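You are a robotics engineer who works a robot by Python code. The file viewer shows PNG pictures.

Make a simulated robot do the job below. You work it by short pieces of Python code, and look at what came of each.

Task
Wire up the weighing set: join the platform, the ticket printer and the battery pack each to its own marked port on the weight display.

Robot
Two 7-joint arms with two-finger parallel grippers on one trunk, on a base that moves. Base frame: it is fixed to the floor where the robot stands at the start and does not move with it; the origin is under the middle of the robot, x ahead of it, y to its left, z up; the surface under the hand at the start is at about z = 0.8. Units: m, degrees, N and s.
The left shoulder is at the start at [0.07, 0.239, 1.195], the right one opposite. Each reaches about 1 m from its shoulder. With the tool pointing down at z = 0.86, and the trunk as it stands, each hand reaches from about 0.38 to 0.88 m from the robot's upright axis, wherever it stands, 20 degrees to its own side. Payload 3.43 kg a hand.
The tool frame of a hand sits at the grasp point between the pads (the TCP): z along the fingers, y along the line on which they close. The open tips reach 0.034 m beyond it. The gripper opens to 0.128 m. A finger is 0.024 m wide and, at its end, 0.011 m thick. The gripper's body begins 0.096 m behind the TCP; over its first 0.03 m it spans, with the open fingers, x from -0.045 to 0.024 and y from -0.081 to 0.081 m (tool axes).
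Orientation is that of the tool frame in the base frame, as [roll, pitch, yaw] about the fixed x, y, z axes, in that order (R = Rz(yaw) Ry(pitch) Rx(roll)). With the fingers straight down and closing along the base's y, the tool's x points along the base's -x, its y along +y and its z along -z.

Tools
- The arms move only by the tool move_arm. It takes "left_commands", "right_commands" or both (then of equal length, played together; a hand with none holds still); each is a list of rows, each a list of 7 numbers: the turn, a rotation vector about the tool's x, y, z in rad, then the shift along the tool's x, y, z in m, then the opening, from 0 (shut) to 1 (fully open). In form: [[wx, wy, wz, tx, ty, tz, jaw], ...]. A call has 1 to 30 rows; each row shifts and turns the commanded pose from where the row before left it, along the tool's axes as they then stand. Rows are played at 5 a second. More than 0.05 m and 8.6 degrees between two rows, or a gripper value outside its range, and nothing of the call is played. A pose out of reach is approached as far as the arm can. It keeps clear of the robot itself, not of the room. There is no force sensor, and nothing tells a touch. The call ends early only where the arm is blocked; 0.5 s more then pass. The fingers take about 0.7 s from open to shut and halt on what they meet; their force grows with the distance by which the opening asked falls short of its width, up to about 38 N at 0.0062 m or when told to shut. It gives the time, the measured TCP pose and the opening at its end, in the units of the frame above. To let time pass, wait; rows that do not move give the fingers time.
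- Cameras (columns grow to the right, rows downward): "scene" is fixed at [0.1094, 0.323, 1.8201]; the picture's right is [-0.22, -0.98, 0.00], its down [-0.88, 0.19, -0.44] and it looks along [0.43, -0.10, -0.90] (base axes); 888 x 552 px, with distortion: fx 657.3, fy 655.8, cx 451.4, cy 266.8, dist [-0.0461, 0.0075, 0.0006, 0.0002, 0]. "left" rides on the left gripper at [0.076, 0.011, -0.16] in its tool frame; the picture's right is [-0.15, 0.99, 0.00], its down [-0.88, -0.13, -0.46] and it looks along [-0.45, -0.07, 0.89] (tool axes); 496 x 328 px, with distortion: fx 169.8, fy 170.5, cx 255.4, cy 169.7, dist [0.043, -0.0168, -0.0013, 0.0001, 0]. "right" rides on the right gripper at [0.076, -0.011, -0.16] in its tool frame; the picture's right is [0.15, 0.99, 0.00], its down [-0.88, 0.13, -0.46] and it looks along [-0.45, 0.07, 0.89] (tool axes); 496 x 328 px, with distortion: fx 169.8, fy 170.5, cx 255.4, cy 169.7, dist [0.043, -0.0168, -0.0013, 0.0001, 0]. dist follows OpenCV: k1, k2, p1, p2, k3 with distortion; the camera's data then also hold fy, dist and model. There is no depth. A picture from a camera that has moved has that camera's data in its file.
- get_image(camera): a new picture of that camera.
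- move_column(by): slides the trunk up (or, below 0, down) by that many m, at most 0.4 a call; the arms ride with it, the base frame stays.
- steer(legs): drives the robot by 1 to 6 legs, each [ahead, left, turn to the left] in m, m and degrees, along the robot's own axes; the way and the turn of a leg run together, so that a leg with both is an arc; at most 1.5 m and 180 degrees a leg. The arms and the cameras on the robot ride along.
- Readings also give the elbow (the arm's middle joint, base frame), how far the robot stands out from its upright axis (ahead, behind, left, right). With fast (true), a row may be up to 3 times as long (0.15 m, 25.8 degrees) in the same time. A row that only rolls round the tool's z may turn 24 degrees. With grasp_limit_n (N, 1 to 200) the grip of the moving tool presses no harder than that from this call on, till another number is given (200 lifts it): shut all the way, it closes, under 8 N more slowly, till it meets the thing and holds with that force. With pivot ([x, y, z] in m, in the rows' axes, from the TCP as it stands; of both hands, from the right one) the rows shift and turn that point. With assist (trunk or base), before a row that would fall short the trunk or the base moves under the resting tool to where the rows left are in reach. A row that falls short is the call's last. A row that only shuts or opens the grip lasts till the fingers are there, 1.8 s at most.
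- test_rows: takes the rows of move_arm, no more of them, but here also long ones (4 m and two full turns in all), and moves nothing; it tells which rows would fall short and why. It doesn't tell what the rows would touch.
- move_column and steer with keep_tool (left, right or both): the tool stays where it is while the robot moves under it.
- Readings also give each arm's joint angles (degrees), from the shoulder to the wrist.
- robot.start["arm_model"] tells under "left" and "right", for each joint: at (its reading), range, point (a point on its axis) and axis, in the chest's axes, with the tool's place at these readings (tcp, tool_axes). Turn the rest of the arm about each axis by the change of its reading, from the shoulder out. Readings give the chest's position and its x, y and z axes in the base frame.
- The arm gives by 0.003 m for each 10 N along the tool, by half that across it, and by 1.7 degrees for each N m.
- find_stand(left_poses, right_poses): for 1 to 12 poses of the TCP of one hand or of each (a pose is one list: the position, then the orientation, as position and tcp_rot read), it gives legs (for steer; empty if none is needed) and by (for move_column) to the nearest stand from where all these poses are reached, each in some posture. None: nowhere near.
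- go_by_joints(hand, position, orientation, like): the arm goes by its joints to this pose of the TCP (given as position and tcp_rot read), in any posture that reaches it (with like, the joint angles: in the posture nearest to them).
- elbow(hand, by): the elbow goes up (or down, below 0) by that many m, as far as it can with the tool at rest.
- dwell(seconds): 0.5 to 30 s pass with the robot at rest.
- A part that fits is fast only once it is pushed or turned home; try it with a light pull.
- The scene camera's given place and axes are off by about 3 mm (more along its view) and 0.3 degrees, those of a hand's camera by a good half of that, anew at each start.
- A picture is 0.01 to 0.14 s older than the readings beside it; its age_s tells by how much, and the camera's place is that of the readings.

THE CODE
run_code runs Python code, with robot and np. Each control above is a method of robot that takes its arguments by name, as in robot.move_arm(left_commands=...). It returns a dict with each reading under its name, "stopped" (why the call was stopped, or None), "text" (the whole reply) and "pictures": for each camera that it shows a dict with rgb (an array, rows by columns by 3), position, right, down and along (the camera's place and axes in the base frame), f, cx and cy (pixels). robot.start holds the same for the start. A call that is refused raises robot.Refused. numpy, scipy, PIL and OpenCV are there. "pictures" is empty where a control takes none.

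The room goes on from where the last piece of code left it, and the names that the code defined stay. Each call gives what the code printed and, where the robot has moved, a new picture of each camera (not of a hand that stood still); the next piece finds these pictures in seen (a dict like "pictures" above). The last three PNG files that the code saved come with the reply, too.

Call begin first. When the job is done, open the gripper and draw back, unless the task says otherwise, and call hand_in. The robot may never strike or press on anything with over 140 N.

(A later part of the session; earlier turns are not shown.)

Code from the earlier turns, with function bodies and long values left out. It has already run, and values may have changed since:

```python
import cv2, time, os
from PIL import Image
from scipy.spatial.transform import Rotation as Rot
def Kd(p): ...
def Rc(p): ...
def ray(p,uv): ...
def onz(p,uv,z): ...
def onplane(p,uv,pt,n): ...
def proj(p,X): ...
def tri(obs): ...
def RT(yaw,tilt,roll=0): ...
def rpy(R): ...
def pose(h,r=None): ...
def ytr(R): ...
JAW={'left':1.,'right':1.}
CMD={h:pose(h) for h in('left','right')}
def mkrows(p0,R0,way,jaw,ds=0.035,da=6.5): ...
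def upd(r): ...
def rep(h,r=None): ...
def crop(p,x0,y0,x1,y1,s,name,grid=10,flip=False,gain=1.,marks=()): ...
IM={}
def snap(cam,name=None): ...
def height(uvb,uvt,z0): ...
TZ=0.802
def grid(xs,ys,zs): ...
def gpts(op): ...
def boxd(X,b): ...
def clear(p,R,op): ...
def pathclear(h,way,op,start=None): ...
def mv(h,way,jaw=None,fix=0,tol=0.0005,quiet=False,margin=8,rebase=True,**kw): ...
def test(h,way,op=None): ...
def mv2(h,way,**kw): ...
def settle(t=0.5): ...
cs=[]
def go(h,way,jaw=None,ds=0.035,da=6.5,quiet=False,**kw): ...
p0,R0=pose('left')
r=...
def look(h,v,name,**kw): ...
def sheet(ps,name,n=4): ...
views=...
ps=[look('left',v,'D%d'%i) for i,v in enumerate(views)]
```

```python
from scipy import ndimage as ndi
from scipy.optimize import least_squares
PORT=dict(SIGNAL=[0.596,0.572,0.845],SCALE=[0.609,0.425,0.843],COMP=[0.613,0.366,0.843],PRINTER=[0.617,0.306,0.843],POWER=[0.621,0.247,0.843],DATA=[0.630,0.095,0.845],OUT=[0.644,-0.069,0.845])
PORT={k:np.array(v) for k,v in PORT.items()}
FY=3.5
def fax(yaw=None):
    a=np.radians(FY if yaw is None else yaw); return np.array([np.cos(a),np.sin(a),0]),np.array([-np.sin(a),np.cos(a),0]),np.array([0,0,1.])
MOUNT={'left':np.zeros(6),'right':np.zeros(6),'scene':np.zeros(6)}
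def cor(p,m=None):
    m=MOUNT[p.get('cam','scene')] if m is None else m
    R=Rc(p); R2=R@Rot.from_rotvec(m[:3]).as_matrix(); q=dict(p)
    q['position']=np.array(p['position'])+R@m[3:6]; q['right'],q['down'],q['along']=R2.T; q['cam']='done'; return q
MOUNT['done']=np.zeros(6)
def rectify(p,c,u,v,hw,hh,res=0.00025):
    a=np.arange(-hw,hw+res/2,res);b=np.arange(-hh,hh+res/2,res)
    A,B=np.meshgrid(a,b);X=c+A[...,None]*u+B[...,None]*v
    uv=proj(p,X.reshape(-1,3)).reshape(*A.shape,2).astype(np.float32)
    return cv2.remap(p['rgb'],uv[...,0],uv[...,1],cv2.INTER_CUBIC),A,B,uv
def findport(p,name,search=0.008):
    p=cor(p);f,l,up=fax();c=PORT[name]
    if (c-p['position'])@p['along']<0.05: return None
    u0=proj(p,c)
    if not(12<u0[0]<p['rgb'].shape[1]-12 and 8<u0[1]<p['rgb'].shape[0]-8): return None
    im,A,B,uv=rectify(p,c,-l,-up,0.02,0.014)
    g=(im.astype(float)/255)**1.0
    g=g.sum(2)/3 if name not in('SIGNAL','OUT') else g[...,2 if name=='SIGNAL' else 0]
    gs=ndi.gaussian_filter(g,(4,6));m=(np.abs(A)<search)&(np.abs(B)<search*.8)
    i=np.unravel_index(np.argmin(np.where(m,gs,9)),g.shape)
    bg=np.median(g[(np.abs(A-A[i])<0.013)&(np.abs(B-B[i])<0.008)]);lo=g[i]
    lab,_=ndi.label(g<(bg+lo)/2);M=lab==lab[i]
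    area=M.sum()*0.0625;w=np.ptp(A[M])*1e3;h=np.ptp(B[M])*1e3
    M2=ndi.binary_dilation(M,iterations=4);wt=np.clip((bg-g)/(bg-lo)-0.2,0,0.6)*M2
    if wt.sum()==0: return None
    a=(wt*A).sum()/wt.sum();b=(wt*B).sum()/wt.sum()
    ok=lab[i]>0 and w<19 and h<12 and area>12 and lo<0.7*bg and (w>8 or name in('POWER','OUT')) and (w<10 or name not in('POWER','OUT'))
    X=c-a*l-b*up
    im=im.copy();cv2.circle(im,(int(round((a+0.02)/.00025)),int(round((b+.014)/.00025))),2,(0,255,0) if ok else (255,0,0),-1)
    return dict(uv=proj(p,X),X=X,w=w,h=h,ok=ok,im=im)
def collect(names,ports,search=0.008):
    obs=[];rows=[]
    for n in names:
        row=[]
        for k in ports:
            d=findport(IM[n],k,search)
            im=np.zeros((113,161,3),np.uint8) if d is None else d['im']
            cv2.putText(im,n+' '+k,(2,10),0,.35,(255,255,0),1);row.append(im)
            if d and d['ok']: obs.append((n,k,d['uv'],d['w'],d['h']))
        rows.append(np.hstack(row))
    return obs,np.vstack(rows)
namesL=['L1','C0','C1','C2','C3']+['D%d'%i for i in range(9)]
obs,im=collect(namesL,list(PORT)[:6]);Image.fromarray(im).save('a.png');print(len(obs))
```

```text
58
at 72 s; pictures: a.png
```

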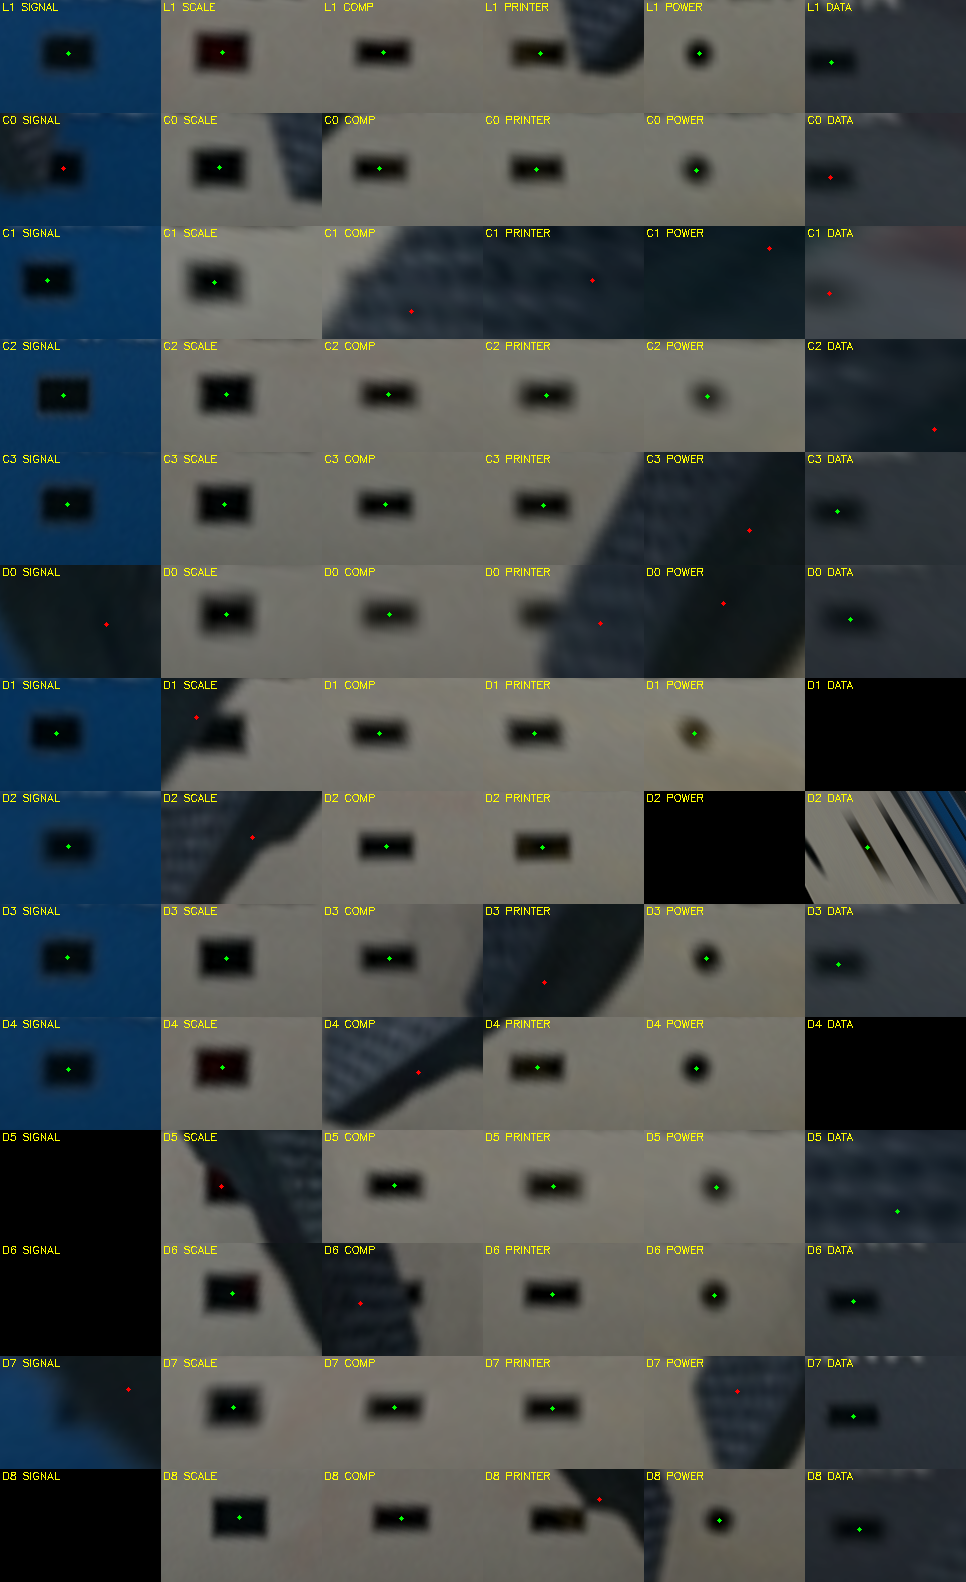

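```python
obs=[o for o in obs if (o[0],o[1]) not in[('D2','DATA'),('D5','DATA')]]
def BA(obs,cams,sp=0.0003,sr=0.07,verbose=True):
    ks=sorted({o[1] for o in obs});ns=sorted({o[0] for o in obs})
    def un(x):
        m={c:x[6*i:6*i+6] for i,c in enumerate(cams)};j=6*len(cams)
        P={k:x[j+3*i:j+3*i+3] for i,k in enumerate(ks)};j+=3*len(ks)
        E={n:x[j+6*i:j+6*i+6] for i,n in enumerate(ns)}
        return m,P,E
    def res(x):
        m,P,E=un(x);r=[]
        C={n:cor(IM[n],m[IM[n].get('cam','scene')]+E[n]) for n in ns}
        for o in obs: r+=list((proj(C[o[0]],P[o[1]])-o[2])/0.15)
        for c in cams: r+=list(m[c][:3]/np.radians(0.3))+list(m[c][3:]/(0.002 if c!='scene' else 0.004))
        for n in ns: r+=list(E[n][:3]/np.radians(sr))+list(E[n][3:]/sp)
        return np.array(r)
    x0=np.r_[np.concatenate([MOUNT[c] for c in cams]),np.concatenate([PORT[k] for k in ks]),np.zeros(6*len(ns))]
    s=least_squares(res,x0,x_scale=1e-3,loss='soft_l1',f_scale=2);m,P,E=un(s.x)
    sd=np.sqrt(np.diag(np.linalg.inv(s.jac.T@s.jac)));ms,Ps,_=un(sd)
    rr=res(s.x)[:2*len(obs)]*0.15
    if verbose:
        print('rms px',rr.std(),'max',np.abs(rr).max())
        for c in cams: print(c,np.degrees(m[c][:3]),m[c][3:]*1e3,'sd',np.degrees(ms[c][:3]),ms[c][3:]*1e3)
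        for k in ks: print(k,P[k],'sd mm',Ps[k]*1e3)
        Ea=np.array(list(E.values()));print('pose noise',np.degrees(Ea[:,:3].std(0)),Ea[:,3:].std(0)*1e3)
    return m,P,E
m,P,E=BA(obs,['left'])
MOUNT.update(m);PORT.update(P)
for k in list(PORT)[:6]: print(k,np.median([o[3] for o in obs if o[1]==k]),np.median([o[4] for o in obs if o[1]==k]))
d=P['SCALE']-P['POWER'];print(np.degrees(np.arctan2(-d[0],d[1])),np.linalg.norm(d))
```

```text
rms px 0.048854130627430846 max 0.17294137275217736
left [-0.0589 -0.0505 -0.2022] [ 2.2731  3.4836 -2.7734] sd [0.0991 0.0887 0.0703] [0.5255 0.8771 0.5988]
COMP [0.6153 0.3706 0.8469] sd mm [0.5708 0.5963 0.8657]
DATA [0.6349 0.1002 0.8466] sd mm [1.034  0.7203 0.9874]
POWER [0.624  0.2507 0.8468] sd mm [0.6987 0.5981 0.8983]
PRINTER [0.6197 0.3107 0.8469] sd mm [0.6097 0.5948 0.8768]
SCALE [0.6111 0.4306 0.8469] sd mm [0.5769 0.5988 0.8668]
SIGNAL [0.6    0.5802 0.8472] sd mm [0.6921 0.5585 0.9387]
pose noise [0.0346 0.0748 0.0336] [0.3064 0.1195 0.2022]
SIGNAL 12.12500000000001 8.125000000000007
SCALE 12.50000000000001 8.750000000000007
COMP 12.75000000000001 5.500000000000005
PRINTER 12.75000000000001 5.500000000000005
POWER 5.750000000000005 5.750000000000005
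DATA 12.50000000000001 6.000000000000005
4.101816481412317 0.18043515763621246
at 72 s; pictures: none, as the robot has not moved
```

```python
FY=4.1
def chroma(rgb,col):
    a=rgb.astype(np.float32);R,G,B=a[...,0],a[...,1],a[...,2]
    return {'blue':B-R,'yellow':(R+G)/2-B,'red':R-(G+B)/2}[col]
_sp=np.array([v for v in grid([-1,0,1],[-1,0,1],[-1,0,1]) if v.any()],float);_sp/=np.linalg.norm(_sp,axis=1)[:,None]
def bodypts(col,dims,r=0.001):
    L,W,T=dims
    if col=='red':
        a=np.linspace(0,2*np.pi,32,endpoint=False)
        return np.vstack([np.c_[np.full(32,s*(L/2-dx)),(W/2-dr)*np.cos(a),(W/2-dr)*np.sin(a)] for s in(1,-1) for dx,dr in((0,r),(.3*r,.3*r),(r,0))])
    C=grid([-1,1],[-1,1],[-1,1])*(np.array([L,W,T])/2-r)
    return (C[:,None]+r*_sp[None]).reshape(-1,3)
def PR(yaw,pitch,roll): return Rot.from_euler('xyz',[roll,pitch,yaw],degrees=True).as_matrix()
def edges(p,col,X,relief,w=3.0,mask=None):
    ch=ndi.spline_filter(chroma(p['rgb'],col));uv=proj(p,X).astype(np.float32)
    H=cv2.convexHull(uv)[:,0].astype(float);cen=H.mean(0)
    seg=np.roll(H,-1,0)-H;ln=np.linalg.norm(seg,axis=1);cum=np.r_[0,np.cumsum(ln)]
    RH=cv2.convexHull(proj(p,relief).astype(np.float32))
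    out=[];t=np.arange(-w-2,w+2.01,0.25)
    for s in np.arange(0,cum[-1],1.0):
        i=np.searchsorted(cum,s,'right')-1;e=H[i]+seg[i]*(s-cum[i])/ln[i];n=np.array([seg[i][1],-seg[i][0]])/ln[i]
        if n@(e-cen)<0:n=-n
        if not(5<e[0]<ch.shape[1]-6 and 5<e[1]<ch.shape[0]-6): continue
        if cv2.pointPolygonTest(RH,tuple(map(float,e+n*1.5)),True)>-1.0: continue
        if mask is not None and mask(e,n): continue
        Q=e+t[:,None]*n;v=ndi.map_coordinates(ch,[Q[:,1],Q[:,0]],prefilter=False,mode='nearest')
        g=v[:-16]-v[16:];j=np.argmax(g*np.exp(-(t[8:-8]/(2*w))**2));
        if g[j]<22: continue
        hi,lo=v[j],v[j+16]
        if lo>0.45*hi+5: continue
        mid=(hi+lo)/2;vv=v[j:j+17];k=np.where((vv[:-1]>=mid)&(vv[1:]<mid))[0]
        if len(k)!=1: continue
        k=k[0];tt=t[j+k]+0.25*(vv[k]-mid)/(vv[k]-vv[k+1]);out.append([*(e+tt*n),*n])
    return np.array(out).reshape(-1,4)
DIM={'blue':[0.028,0.017,0.009],'yellow':[0.028,0.017,0.012],'red':[0.028,0.013,0.013]}
NOSE={'blue':[0.010,0.012,0.0045],'yellow':[0.010,0.012,0.008],'red':[0.010,0.0055,0.0055]}
def reliefpts(dims):
    a=np.linspace(0,2*np.pi,10,endpoint=False)
    return np.vstack([np.c_[np.full(10,-dims[0]/2-d),r*np.cos(a),r*np.sin(a)] for d,r in((0,.0042),(.011,.003),(.016,.005))])
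def fitplug(ps,col,x0,free,sig=None,its=(5,3,2,1.5),show=None,mask=None,quiet=False,s=9):
    # x = cx,cy,cz,yaw,pitch,roll,L,W,T
    x=np.array(list(x0)+(DIM[col] if len(x0)==6 else []),float);xi=x.copy();ps=[cor(p) for p in ps];sc_=np.array([1e-3]*3+[1]*3+[1e-3]*3)
    sig=np.array([10,10,10,20,20,20,5,5,5.]) if sig is None else np.array(sig,float)
    W=lambda x,Q:x[:3]+Q@PR(*x[3:6]).T
    for w in its:
        E=[edges(p,col,W(x,bodypts(col,x[6:])),W(x,reliefpts(x[6:])),w,mask) for p in ps]
        def res(d):
            y=x.copy();y[free]+=d*sc_[free];X=W(y,bodypts(col,y[6:]));r=[]
            for p,e in zip(ps,E):
                if len(e): r+=list(((e[:,:2]*e[:,2:]).sum(1)-(e[:,2:]@proj(p,X).T).max(1))/0.4)
            return np.r_[r,((y-xi)/sc_/sig)[free]*2]
        so=least_squares(res,np.zeros(len(free)),loss='soft_l1',diff_step=None,jac=lambda d:np.array([(res(d+0.05*e)-res(d-0.05*e))/0.1 for e in np.eye(len(d))]).T)
        x[free]+=so.x*sc_[free]
    sd=np.sqrt(np.diag(np.linalg.inv(so.jac.T@so.jac)))
    if not quiet: print(col,'c',x[:3],'ypr',np.round(x[3:6],1),'dims',np.round(x[6:]*1e3,2),'n',[len(e) for e in E],'rms',round(float(np.sqrt(np.mean((so.fun[:-len(free)]*.4)**2))),2),'sd',np.round(sd,2))
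    if show: overlay(ps,col,x,show,E,s=s)
    return x
def overlay(ps,col,x,name,E=None,extra=(),s=9,size=None):
    ims=[];R=PR(*x[3:6]);L,Wd,T=x[6:] if len(x)>6 else DIM[col];nl,nw,nt=NOSE[col]
    for i,p in enumerate(ps):
        p=cor(p);c=proj(p,x[:3]+R[:,0]*0.004);half=size or max(24,int(0.03*p['f']/np.linalg.norm(x[:3]-p['position'])*1.3));ss=480/(2*half)
        M=np.array([[-ss,0,240+ss*c[0]],[0,-ss,240+ss*c[1]]]) if p['f']<300 else np.array([[ss,0,240-ss*c[0]],[0,ss,240-ss*c[1]]])
        im=cv2.warpAffine((255*(p['rgb']/255.)**.75).astype(np.uint8),M,(480,480),flags=cv2.INTER_CUBIC);T2=lambda u:tuple(np.round((M@np.r_[u,1])*8).astype(int).tolist())
        for cen,h,colr in((np.zeros(3),np.array([L,Wd,T])/2,(0,255,0)),(np.array([L/2+nl/2,0,0]),np.array([nl,nw,nt])/2,(255,0,255))):
            G=grid([-1,1],[-1,1],[-1,1]);U=proj(p,x[:3]+(cen+G*h)@R.T)
            if col=='red':
                a=np.linspace(0,2*np.pi,20)
                for sg in(1,-1):
                    U=proj(p,x[:3]+(cen+np.c_[np.full(20,sg*h[0]),h[1]*np.cos(a),h[1]*np.sin(a)])@R.T)
                    for j in range(19): cv2.line(im,T2(U[j]),T2(U[j+1]),colr,1,cv2.LINE_AA,3)
                continue
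            for a in range(8):
                for b in range(a):
                    if np.abs(G[a]-G[b]).sum()==2: cv2.line(im,T2(U[a]),T2(U[b]),colr,1,cv2.LINE_AA,3)
        if E is not None:
            for e in E[i]: cv2.circle(im,T2(e[:2]),10,(255,255,255),-1,cv2.LINE_AA,3)
        for poly in extra:
            U=np.atleast_2d(proj(p,poly))
            for j in range(len(U)): cv2.line(im,T2(U[j-1]),T2(U[j]),(0,255,255),1,cv2.LINE_AA,3)
        ims.append(im)
    n=min(4,len(ims))
    while len(ims)%n: ims.append(np.zeros_like(ims[0]))
    Image.fromarray(np.vstack([np.hstack(ims[i:i+n]) for i in range(0,len(ims),n)])).save(name)
def triC(obs): return tri([(cor(IM[n]),uv) for n,uv in obs])
print(triC([('L2',(237,84)),('L4',(269,64)),('L6',(232,50))]),triC([('L2',(229,34)),('L4',(203,73))]))
c1=triC([('L2',(237,84)),('L4',(269,64)),('L6',(232,50))])[0];c2=triC([('L2',(229,34)),('L4',(203,73))])[0]
b1=fitplug([IM[n] for n in('L2','L3','L4','L5','L6')],'blue',[*c1,88,0,90],list(range(9)),show='a.png')
b2=fitplug([IM[n] for n in('L2','L3','L4','L5')],'blue',[*c2,88,0,90],list(range(9)),show='b.png')
```

```text
(array([0.3892, 0.5313, 0.8085]), [array([-0.8, -0.7]), array([-0.2, -1.4]), array([1.1, 2.3])]) (array([0.3493, 0.5322, 0.8093]), [array([-0.1,  0.3]), array([-0.3, -0.1])])
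blue c [0.3897 0.5308 0.8079] ypr [90.5 -1.9 90.2] dims [28.46 16.46  9.23] n [76, 78, 90, 120, 147] rms 1.09 sd [0.03 0.05 0.04 0.42 0.39 0.34 0.1  0.18 0.2 ]
blue c [0.3487 0.5272 0.8096] ypr [84.  -8.7 80.5] dims [37.92 15.61  7.61] n [65, 91, 78, 134] rms 1.36 sd [0.08 0.3  0.13 0.22 0.57 0.46 0.65 0.31 0.09]
at 72 s; pictures: a.png, b.png
```

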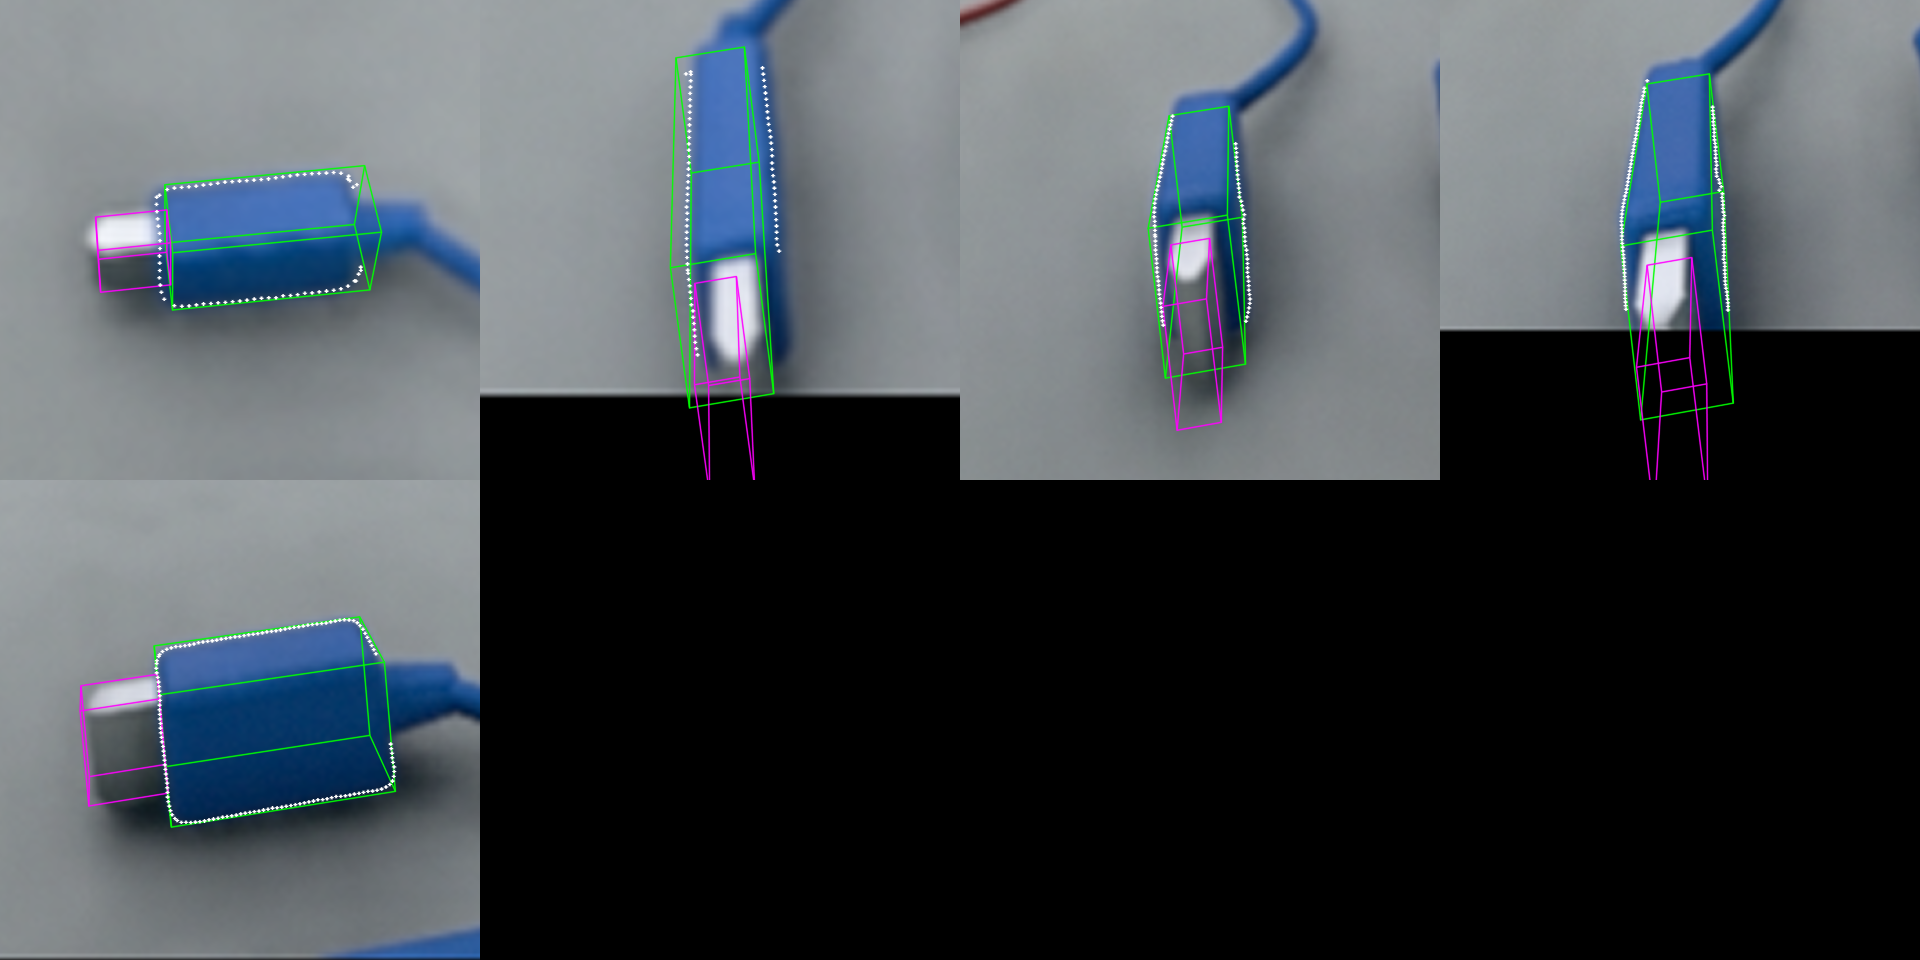

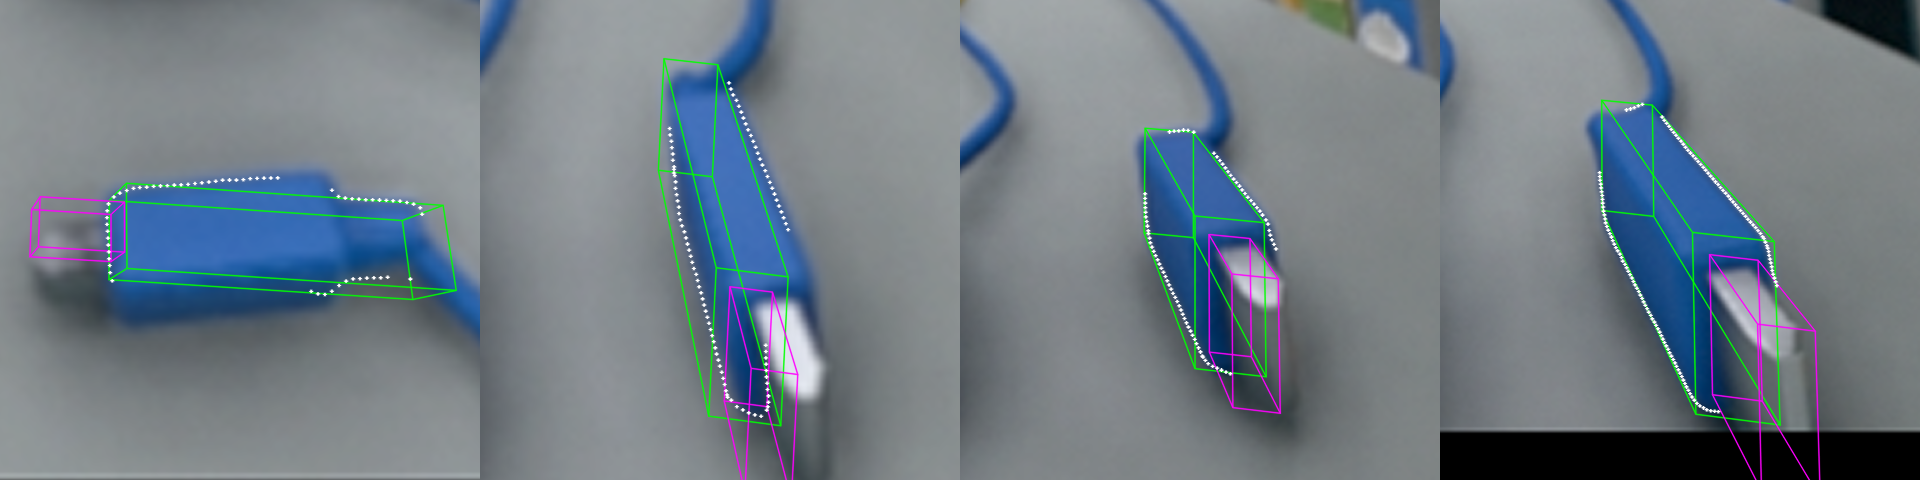

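```python
def joint(obs,plugs,cams,sp=0.0003,sr=0.07,its=(4,2.5,1.5)):
    # plugs: list of [col,x(9),names]
    ks=sorted({o[1] for o in obs});ns=sorted({o[0] for o in obs}|{n for pl in plugs for n in pl[2]});cols=sorted({pl[0] for pl in plugs})
    def un(x):
        m={c:x[6*i:6*i+6] for i,c in enumerate(cams)};j=6*len(cams)
        P={k:x[j+3*i:j+3*i+3] for i,k in enumerate(ks)};j+=3*len(ks)
        E={n:x[j+6*i:j+6*i+6] for i,n in enumerate(ns)};j+=6*len(ns)
        D={c:x[j+3*i:j+3*i+3] for i,c in enumerate(cols)};j+=3*len(cols)
        tz=x[j];j+=1;G=[]
        for i,pl in enumerate(plugs):
            d=D[pl[0]];h=d[1]/2 if (pl[0]=='red' or abs(abs(pl[1][5])-90)<45) else d[2]/2
            G.append(np.r_[x[j+3*i:j+3*i+2],tz+h,np.degrees(x[j+3*i+2]),0,pl[1][5],d])
        return m,P,E,D,tz,G
    x=np.r_[np.concatenate([MOUNT[c] for c in cams]),np.concatenate([PORT[k] for k in ks]),np.zeros(6*len(ns)),np.concatenate([DIM[c] for c in cols]),TZ,np.concatenate([[*pl[1][:2],np.radians(pl[1][3])] for pl in plugs])]
    W=lambda x,Q:x[:3]+Q@PR(*x[3:6]).T
    for w in its:
        m,P,E,D,tz,G=un(x);C={n:cor(IM[n],m[IM[n].get('cam','scene')]+E[n]) for n in ns}
        ED=[[edges(C[n],pl[0],W(g,bodypts(pl[0],g[6:])),W(g,reliefpts(g[6:])),w)[::2] for n in pl[2]] for pl,g in zip(plugs,G)]
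        def res(x):
            m,P,E,D,tz,G=un(x);r=[]
            C={n:cor(IM[n],m[IM[n].get('cam','scene')]+E[n]) for n in ns}
            for o in obs: r+=list((proj(C[o[0]],P[o[1]])-o[2])/0.12)
            for pl,g,ed in zip(plugs,G,ED):
                X=W(g,bodypts(pl[0],g[6:]))
                for n,e in zip(pl[2],ed):
                    if len(e): r+=list(((e[:,:2]*e[:,2:]).sum(1)-(e[:,2:]@proj(C[n],X).T).max(1))/0.5)
            for c in cams: r+=list(m[c][:3]/np.radians(0.3))+list(m[c][3:]/0.002)
            for n in ns: r+=list(E[n][:3]/np.radians(sr))+list(E[n][3:]/sp)
            for c in cols: r+=list((D[c]-DIM[c])/0.003)
            return np.array(r)
        s=least_squares(res,x,x_scale=1e-3,loss='soft_l1',f_scale=2,max_nfev=12);x=s.x
    m,P,E,D,tz,G=un(x);sd=np.sqrt(np.diag(np.linalg.inv(s.jac.T@s.jac)));ms=un(sd)
    print('port rms',(s.fun[:2*len(obs)]*.12).std(),'tz',tz,ms[4])
    for c in cams: print(c,np.degrees(m[c][:3]),m[c][3:]*1e3,'sd',np.degrees(ms[0][c][:3]),ms[0][c][3:]*1e3)
    for k in ks: print(k,P[k])
    for n in ns: print(n,np.round(np.degrees(E[n][:3]),2),np.round(E[n][3:]*1e3,2),end=' | ')
    print()
    for pl,g in zip(plugs,G): print(pl[0],g)
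    return m,P,E,D,tz,G
DIM['blue']=[0.028,0.0165,0.009]
print(triC([('D8',(269.5,136)),('D7',(172,139)),('D4',(61,175))]),triC([('D8',(245,136)),('D7',(141,126)),('D3',(72,156))]))
print(triC([('D3',(269,90)),('D2',(198,106)),('D5',(326,69))]),triC([('D3',(283,49)),('D2',(214,80)),('D5',(329,23))]))
t0=time.time()
out=joint(obs,[['blue',[0.3895,0.531,0,90,0,90],['L2','L4','L5','L6']],['blue',[0.349,0.532,0,90,0,90],['L2','L4','L5']]],['left'])
print(time.time()-t0)
```

```text
(array([0.6114, 0.208 , 0.8133]), [array([-1.7, -0.8]), array([ 1.8, -0.6]), array([1.3, 2.1])]) (array([0.5898, 0.1744, 0.816 ]), [array([-2.1, -0.9]), array([2.7, 2. ]), array([-0.3, -0.1])])
(array([0.5243, 0.4447, 0.8128]), [array([ 0.4, -0. ]), array([2.1, 1.8]), array([-3.4, -0.1])]) (array([0.4916, 0.4569, 0.807 ]), [array([-0.7,  0.3]), array([0.5, 1.2]), array([-0.3, -1.7])])
port rms 0.04234657904634616 tz 0.8015433458332749 0.0008464319253247117
left [-0.0995 -0.0983 -0.1789] [ 1.2082  2.4301 -2.052 ] sd [0.0851 0.0837 0.0668] [0.3822 0.7091 0.5104]
COMP [0.6154 0.3695 0.8458]
DATA [0.6344 0.0996 0.8457]
POWER [0.6238 0.2496 0.8457]
PRINTER [0.6196 0.3096 0.8458]
SCALE [0.6112 0.4295 0.8458]
SIGNAL [0.6006 0.5792 0.8458]
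C0 [-0.04 -0.03 -0.03] [-0.18  0.14 -0.01] | C1 [-0.05 -0.06 -0.02] [-0.3   0.17  0.1 ] | C2 [-0.03  0.1  -0.01] [0.36 0.06 0.27] | C3 [ 0.01 -0.02  0.03] [-0.31  0.04  0.08] | D0 [0.08 0.06 0.04] [ 0.02 -0.19  0.16] | D1 [-0.02 -0.01  0.07] [ 0.28  0.08 -0.25] | D2 [ 0.01  0.05 -0.04] [ 0.26  0.   -0.18] | D3 [-0.04 -0.06  0.06] [0.28 0.14 0.59] | D4 [ 0.05 -0.03  0.03] [ 0.03 -0.19 -0.7 ] | D5 [0.   0.23 0.  ] [0.62 0.   0.  ] | D6 [ 0.    0.01 -0.02] [ 0.03 -0.01  0.46] | D7 [ 0.02 -0.04 -0.02] [-0.05 -0.05 -0.26] | D8 [ 0.03  0.08 -0.06] [ 0.1  -0.12 -0.31] | L1 [-0.01 -0.11 -0.05] [-0.73  0.07 -0.12] | L2 [ 0.01 -0.06 -0.09] [-0.79  0.09 -0.28] | L4 [0.02 0.01 0.05] [ 0.07 -0.57  0.23] | L5 [ 0.02 -0.06 -0.01] [-0.64 -0.03 -0.35] | L6 [-0.06  0.03  0.06] [0.65 0.28 0.66] | 
blue [ 0.3881  0.5308  0.8095 89.911   0.     90.      0.0276  0.016   0.0092]
blue [ 0.3481  0.5309  0.8095 88.7357  0.     90.      0.0276  0.016   0.0092]
69.69169497489929
at 72 s; pictures: none, as the robot has not moved
```

```python
m,P,E,D,tz,G=out;MOUNT.update(m);PORT.update(P);TZ=0.8012;DIM['blue']=[0.028,0.016,0.009]
b1,b2=G
y1=fitplug([IM[n] for n in('D3','D4','D7','D8','L1')],'yellow',[0.615,0.198,0.81,-35,0,90],list(range(9)),show='a.png',its=(4,3,2,1.5))
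y2=fitplug([IM[n] for n in('D3','D6','D7','D8','L1')],'yellow',[0.593,0.165,0.81,-35,0,90],list(range(9)),show='b.png',its=(4,3,2,1.5))
r1=fitplug([IM[n] for n in('D1','D2','D3','D5','D6')],'red',[0.528,0.443,0.808,75,0,0],[0,1,2,3,6,7],its=(4,3,2,1.5))
r2=fitplug([IM[n] for n in('D1','D2','D3','D5')],'red',[0.490,0.455,0.808,75,0,0],[0,1,2,3,6,7],show='c.png',its=(4,3,2,1.5))
```

```text
yellow c [0.6176 0.2016 0.8099] ypr [-37.5   1.4  89.7] dims [24.63 16.25 12.27] n [42, 48, 45, 41, 40] rms 0.42 sd [0.22 0.15 0.16 0.39 1.22 0.89 0.82 0.35 0.15]
yellow c [0.5935 0.1691 0.8098] ypr [-34.6  -0.3  91.5] dims [25.26 16.03 11.8 ] n [48, 50, 52, 42, 44] rms 0.5 sd [0.17 0.13 0.12 0.39 0.75 0.71 0.69 0.29 0.15]
red c [0.5269 0.4428 0.8085] ypr [72.2  0.   0. ] dims [26.92 11.33 13.  ] n [70, 63, 62, 77, 68] rms 0.32 sd [0.08 0.11 0.09 0.34 0.27 0.13]
red c [0.489  0.4546 0.8095] ypr [72.3  0.   0. ] dims [26.73 11.33 13.  ] n [89, 74, 81, 103] rms 0.36 sd [0.08 0.09 0.12 0.37 0.22 0.14]
at 72 s; pictures: a.png, b.png, c.png
```

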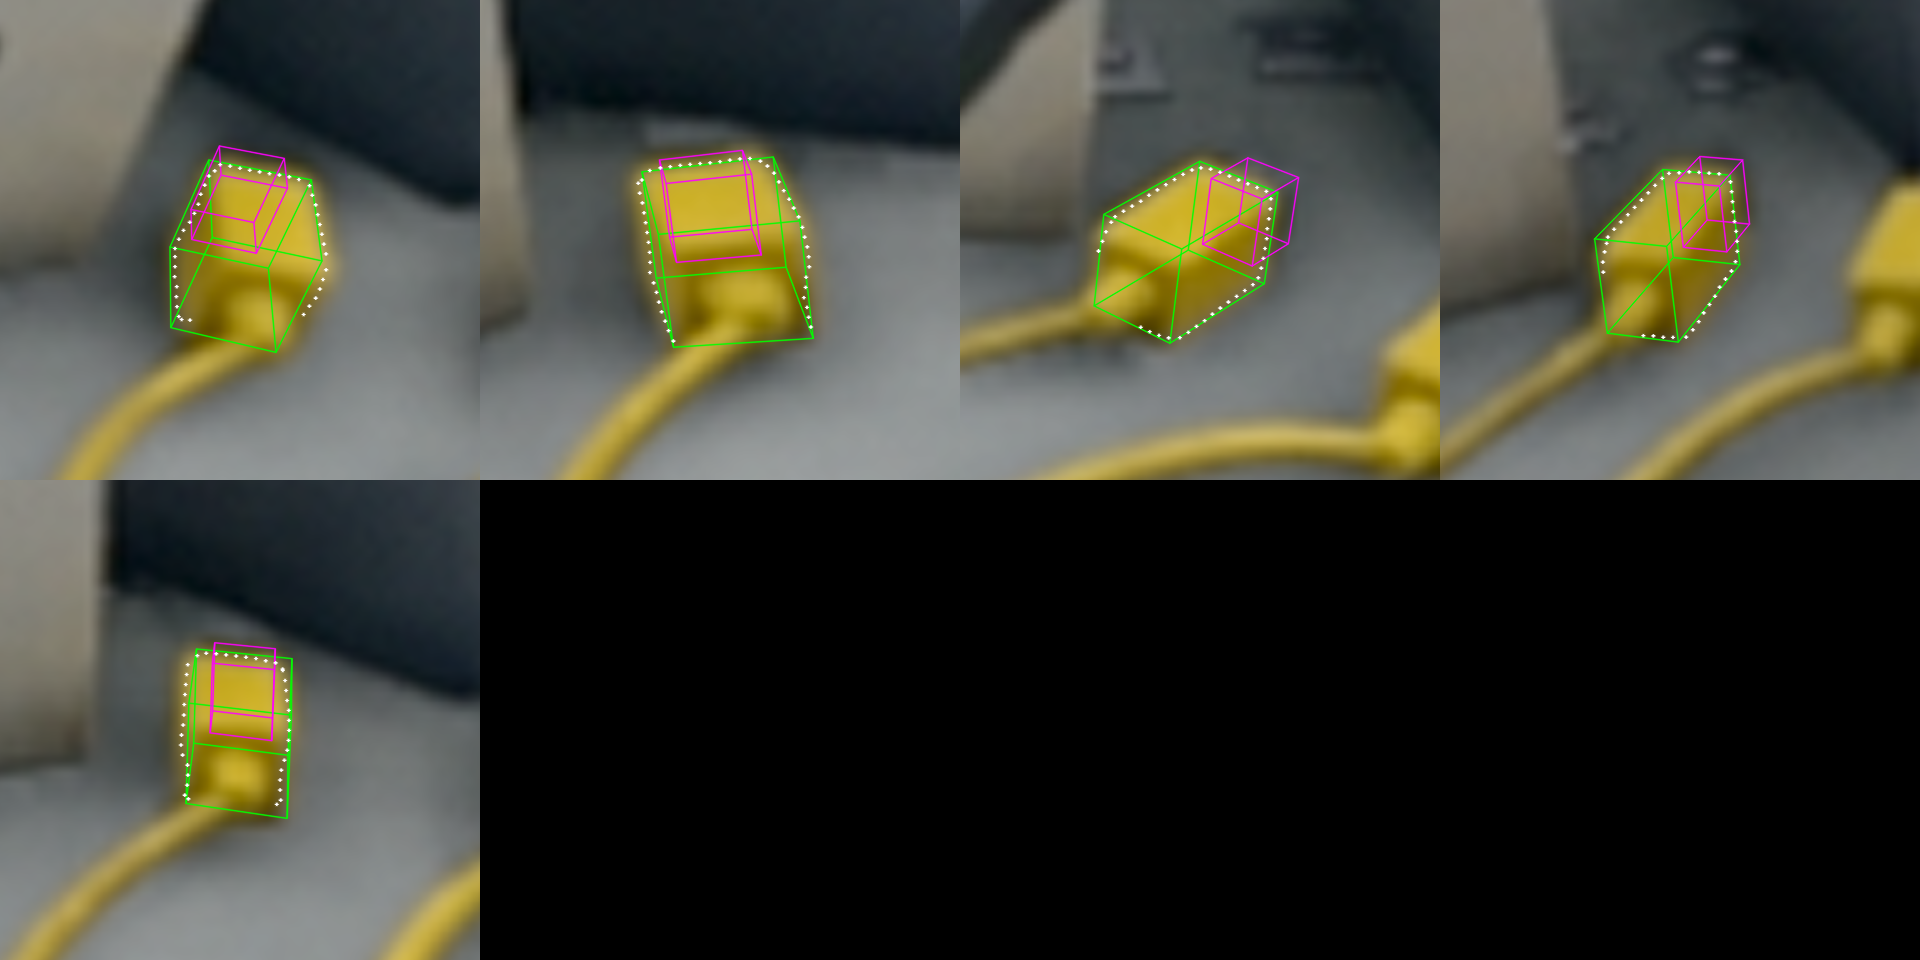

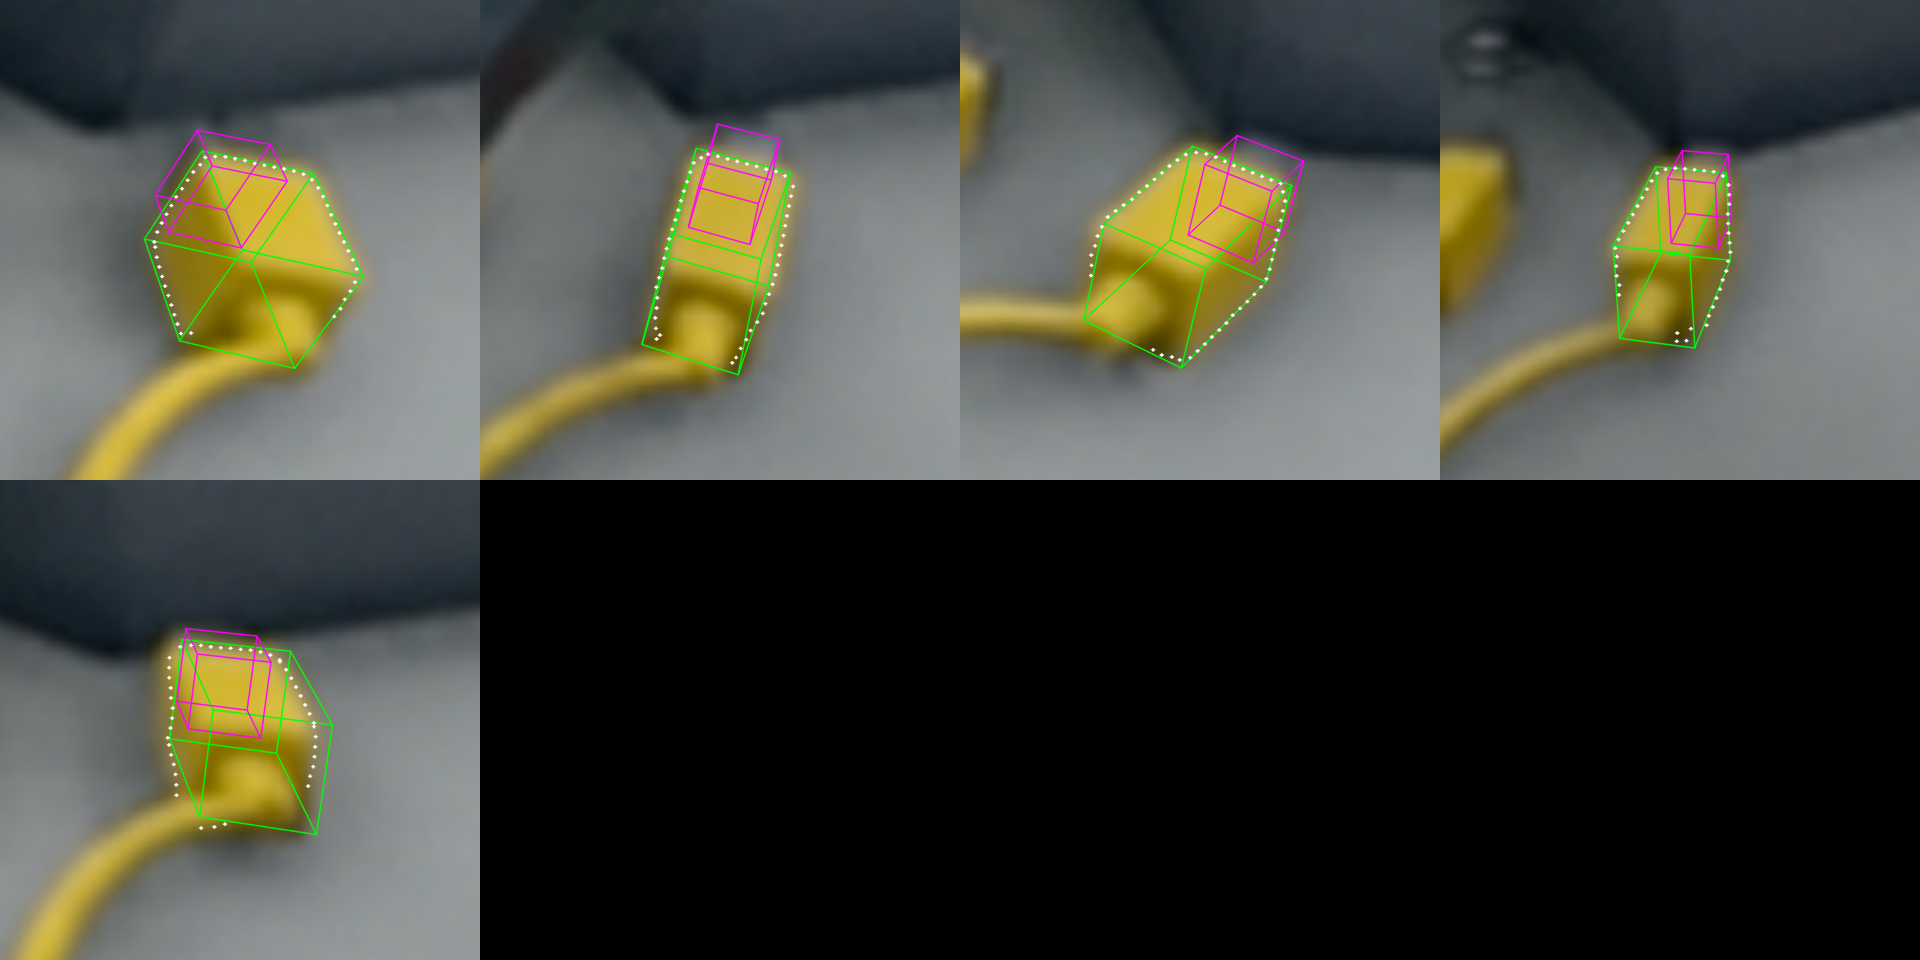

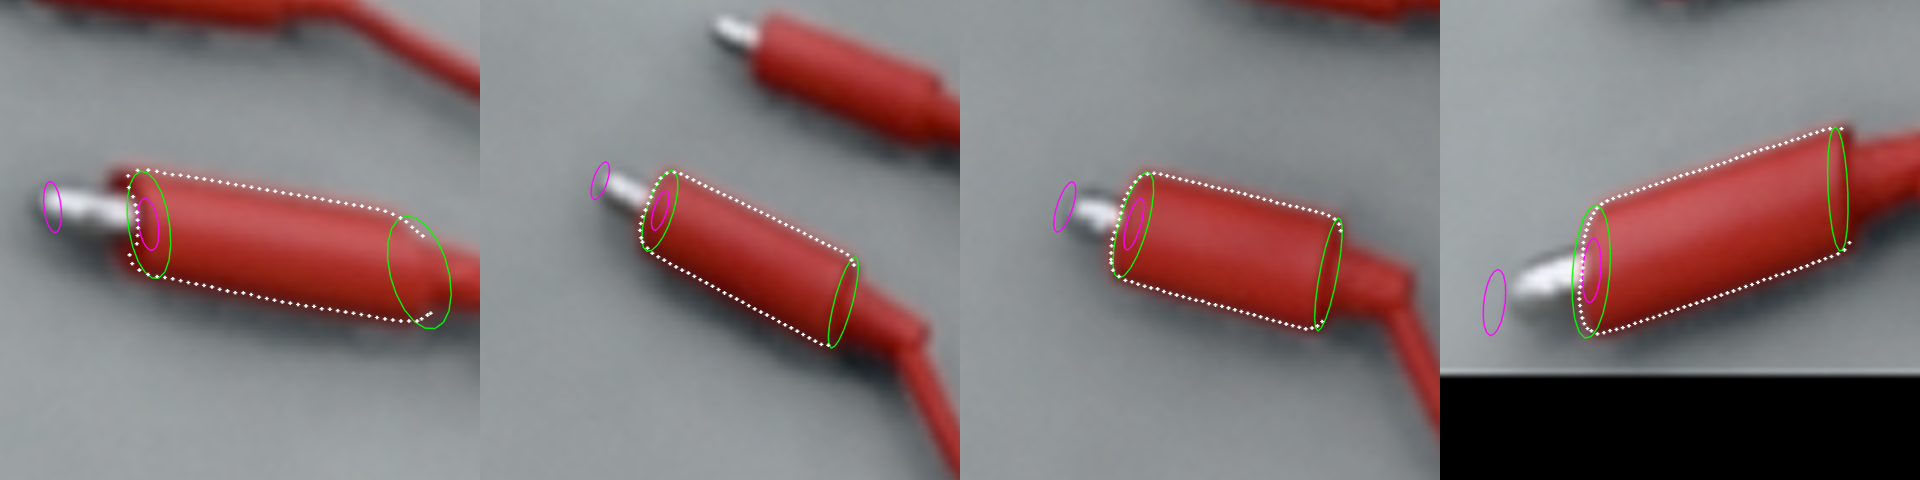

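```python
DIM['yellow']=[0.026,0.016,0.012];DIM['red']=[0.027,0.0114,0.0114]
BOX=dict(disp=((0.609,0.4615),4.1,0.246,0.125,0.15),plat=((0.589,0.728),4.1,0.20,0.16,0.092),pr=((0.6305,0.153),4.1,0.108,0.135,0.11),bat=((0.641,-0.015),4.1,0.098,0.13,0.135))
mv2('left',[((0.50,0.35,0.96),RT(0,35)),((0.48,0.58,1.0),RT(0,30))])
r=upd(robot.elbow(hand='left',by=0.08));rep('left')
CMD['right']=pose('right')
views=[((0.50,0.0,0.96),RT(4,25)),((0.595,-0.065,0.872),RT(4,30)),((0.55,-0.03,0.885),RT(25,42)),((0.585,0.095,0.872),RT(4,30)),((0.54,0.12,0.90),RT(10,50,-15)),((0.53,0.08,0.88),RT(-20,40)),
 ((0.57,0.26,0.872),RT(4,30)),((0.53,0.24,0.89),RT(30,40)),((0.54,0.33,0.88),RT(10,40))]
ps=[look('right',v,'E%d'%i) for i,v in enumerate(views)]
PORT['OUT']=np.array([0.646,-0.064,0.8458])
obsR,im=collect(['E%d'%i for i in range(9)],['SCALE','COMP','PRINTER','POWER','DATA','OUT']);Image.fromarray(im).save('a.png');print(len(obsR))
```

```text
left t 74.9 p [0.4798 0.5819 1.0011] ytr [-0.15 30.4   0.09] open 0.1279 err mm [-0.2  1.9  1.1] q [38.8, 83.8, -31.9, 106.7, 76.5, -69.5, 21.1] elb [0.0314, 0.6646, 1.1613] stopped None
   clear [(40.3, 'fing-disp'), (50.4, 'fing-table'), (71.9, 'fing-pr')]
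left t 79.2 p [0.4779 0.5822 1.0003] ytr [-0.05 30.2   0.09] open 0.1279 err mm [-2.1  2.2  0.3] q [136.6, 84.8, -138.9, 106.5, 81.1, -58.3, 23.5] elb [0.0294, 0.6639, 1.2251] stopped None
right t 81.5 p [0.5003 0.0006 0.9586] ytr [ 4.06 24.9  -0.09] open 0.1278 err mm [ 0.3  0.6 -1.4] q [104.6, 15.9, -111.4, 112.8, 70.1, -70.4, 98.3] elb [0.381, -0.3266, 1.2931] stopped None
right t 83.5 p [ 0.597  -0.0658  0.8684] ytr [ 4.2  30.1  -0.17] open 0.1278 err mm [ 2.  -0.8 -3.6] q [95.7, 21.0, -117.9, 100.8, 56.4, -59.7, 90.9] elb [0.3774, -0.3672, 1.226] stopped None
right t 85.4 p [ 0.5495 -0.0292  0.8823] ytr [24.73 42.    0.15] open 0.1278 err mm [-0.5  0.8 -2.7] q [93.6, 26.0, -118.4, 114.7, 33.1, -54.7, 90.8] elb [0.3691, -0.3996, 1.2088] stopped None
right t 87.3 p [0.5834 0.0929 0.8675] ytr [ 3.8 29.8 -0. ] open 0.1278 err mm [-1.6 -2.1 -4.5] q [91.8, 2.1, -112.6, 87.6, 60.2, -66.1, 94.2] elb [0.4009, -0.2228, 1.2049] stopped None
right t 89.5 p [0.5388 0.1183 0.8988] ytr [  9.93  49.89 -15.08] open 0.1278 err mm [-1.2 -1.7 -1.2] q [96.9, -7.1, -121.4, 100.2, 42.4, -82.0, 106.7] elb [0.3943, -0.1575, 1.2289] stopped None
right t 91.9 p [0.5303 0.0798 0.878 ] ytr [-20.09  39.9   -0.23] open 0.1278 err mm [ 0.3 -0.2 -2. ] q [89.9, -3.0, -111.2, 94.7, 53.7, -90.6, 124.8] elb [0.3999, -0.1843, 1.1833] stopped None
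right t 94.2 p [0.5714 0.2587 0.87  ] ytr [ 4.05 29.8   0.09] open 0.1278 err mm [ 1.4 -1.3 -2. ] q [86.1, -18.9, -105.8, 61.7, 62.6, -70.7, 86.0] elb [0.3665, -0.0708, 1.158] stopped None
right t 96.3 p [0.5306 0.2392 0.8862] ytr [29.96 39.8   0.08] open 0.1278 err mm [ 0.6 -0.8 -3.8] q [90.7, -6.9, -110.5, 88.9, 48.0, -58.7, 85.3] elb [0.3938, -0.1582, 1.1893] stopped None
TEXT: ['right hand out of reach, approached as far as the arm can: row 4 (row 4: joint 2 at its end (1 is at the shoulder); short by 0.004 m and 1.0 degrees)']
STOPPED None
Traceback (most recent call last):
  File "code21", line 9, in <module>
    ps=[look('right',v,'E%d'%i) for i,v in enumerate(views)]
        ~~~~^^^^^^^^^^^^^^^^^^^
  File "code15", line 4, in look
    if r['stopped']: raise RuntimeError('stopped')
                     ^^^^^^^^^^^^^^^^^^^^^^^^^^^^^
RuntimeError: stopped
at 98 s; pictures: scene, right, left
```

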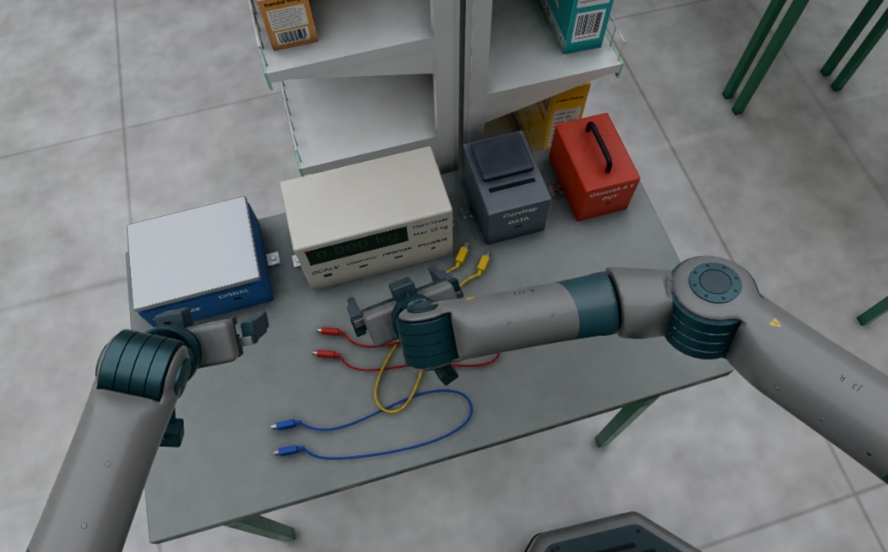

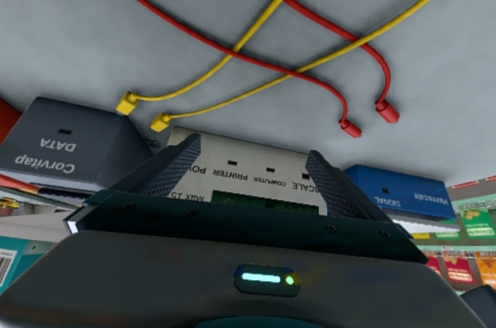

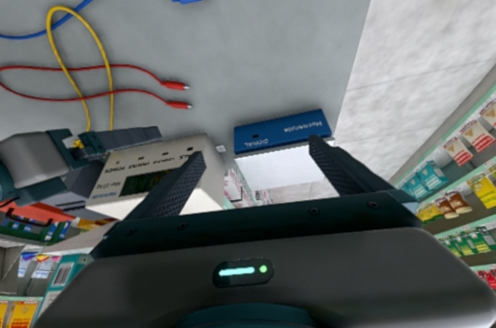

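```python
settle();snap('right','E8')
PORT['OUT']=np.array([0.646,-0.064,0.8458])
obsR,im=collect(['E%d'%i for i in range(9)],['SIGNAL','SCALE','COMP','PRINTER','POWER','DATA','OUT']);Image.fromarray(im).save('a.png');print(len(obsR))
```

```text
45
at 98 s; pictures: scene, a.png
```

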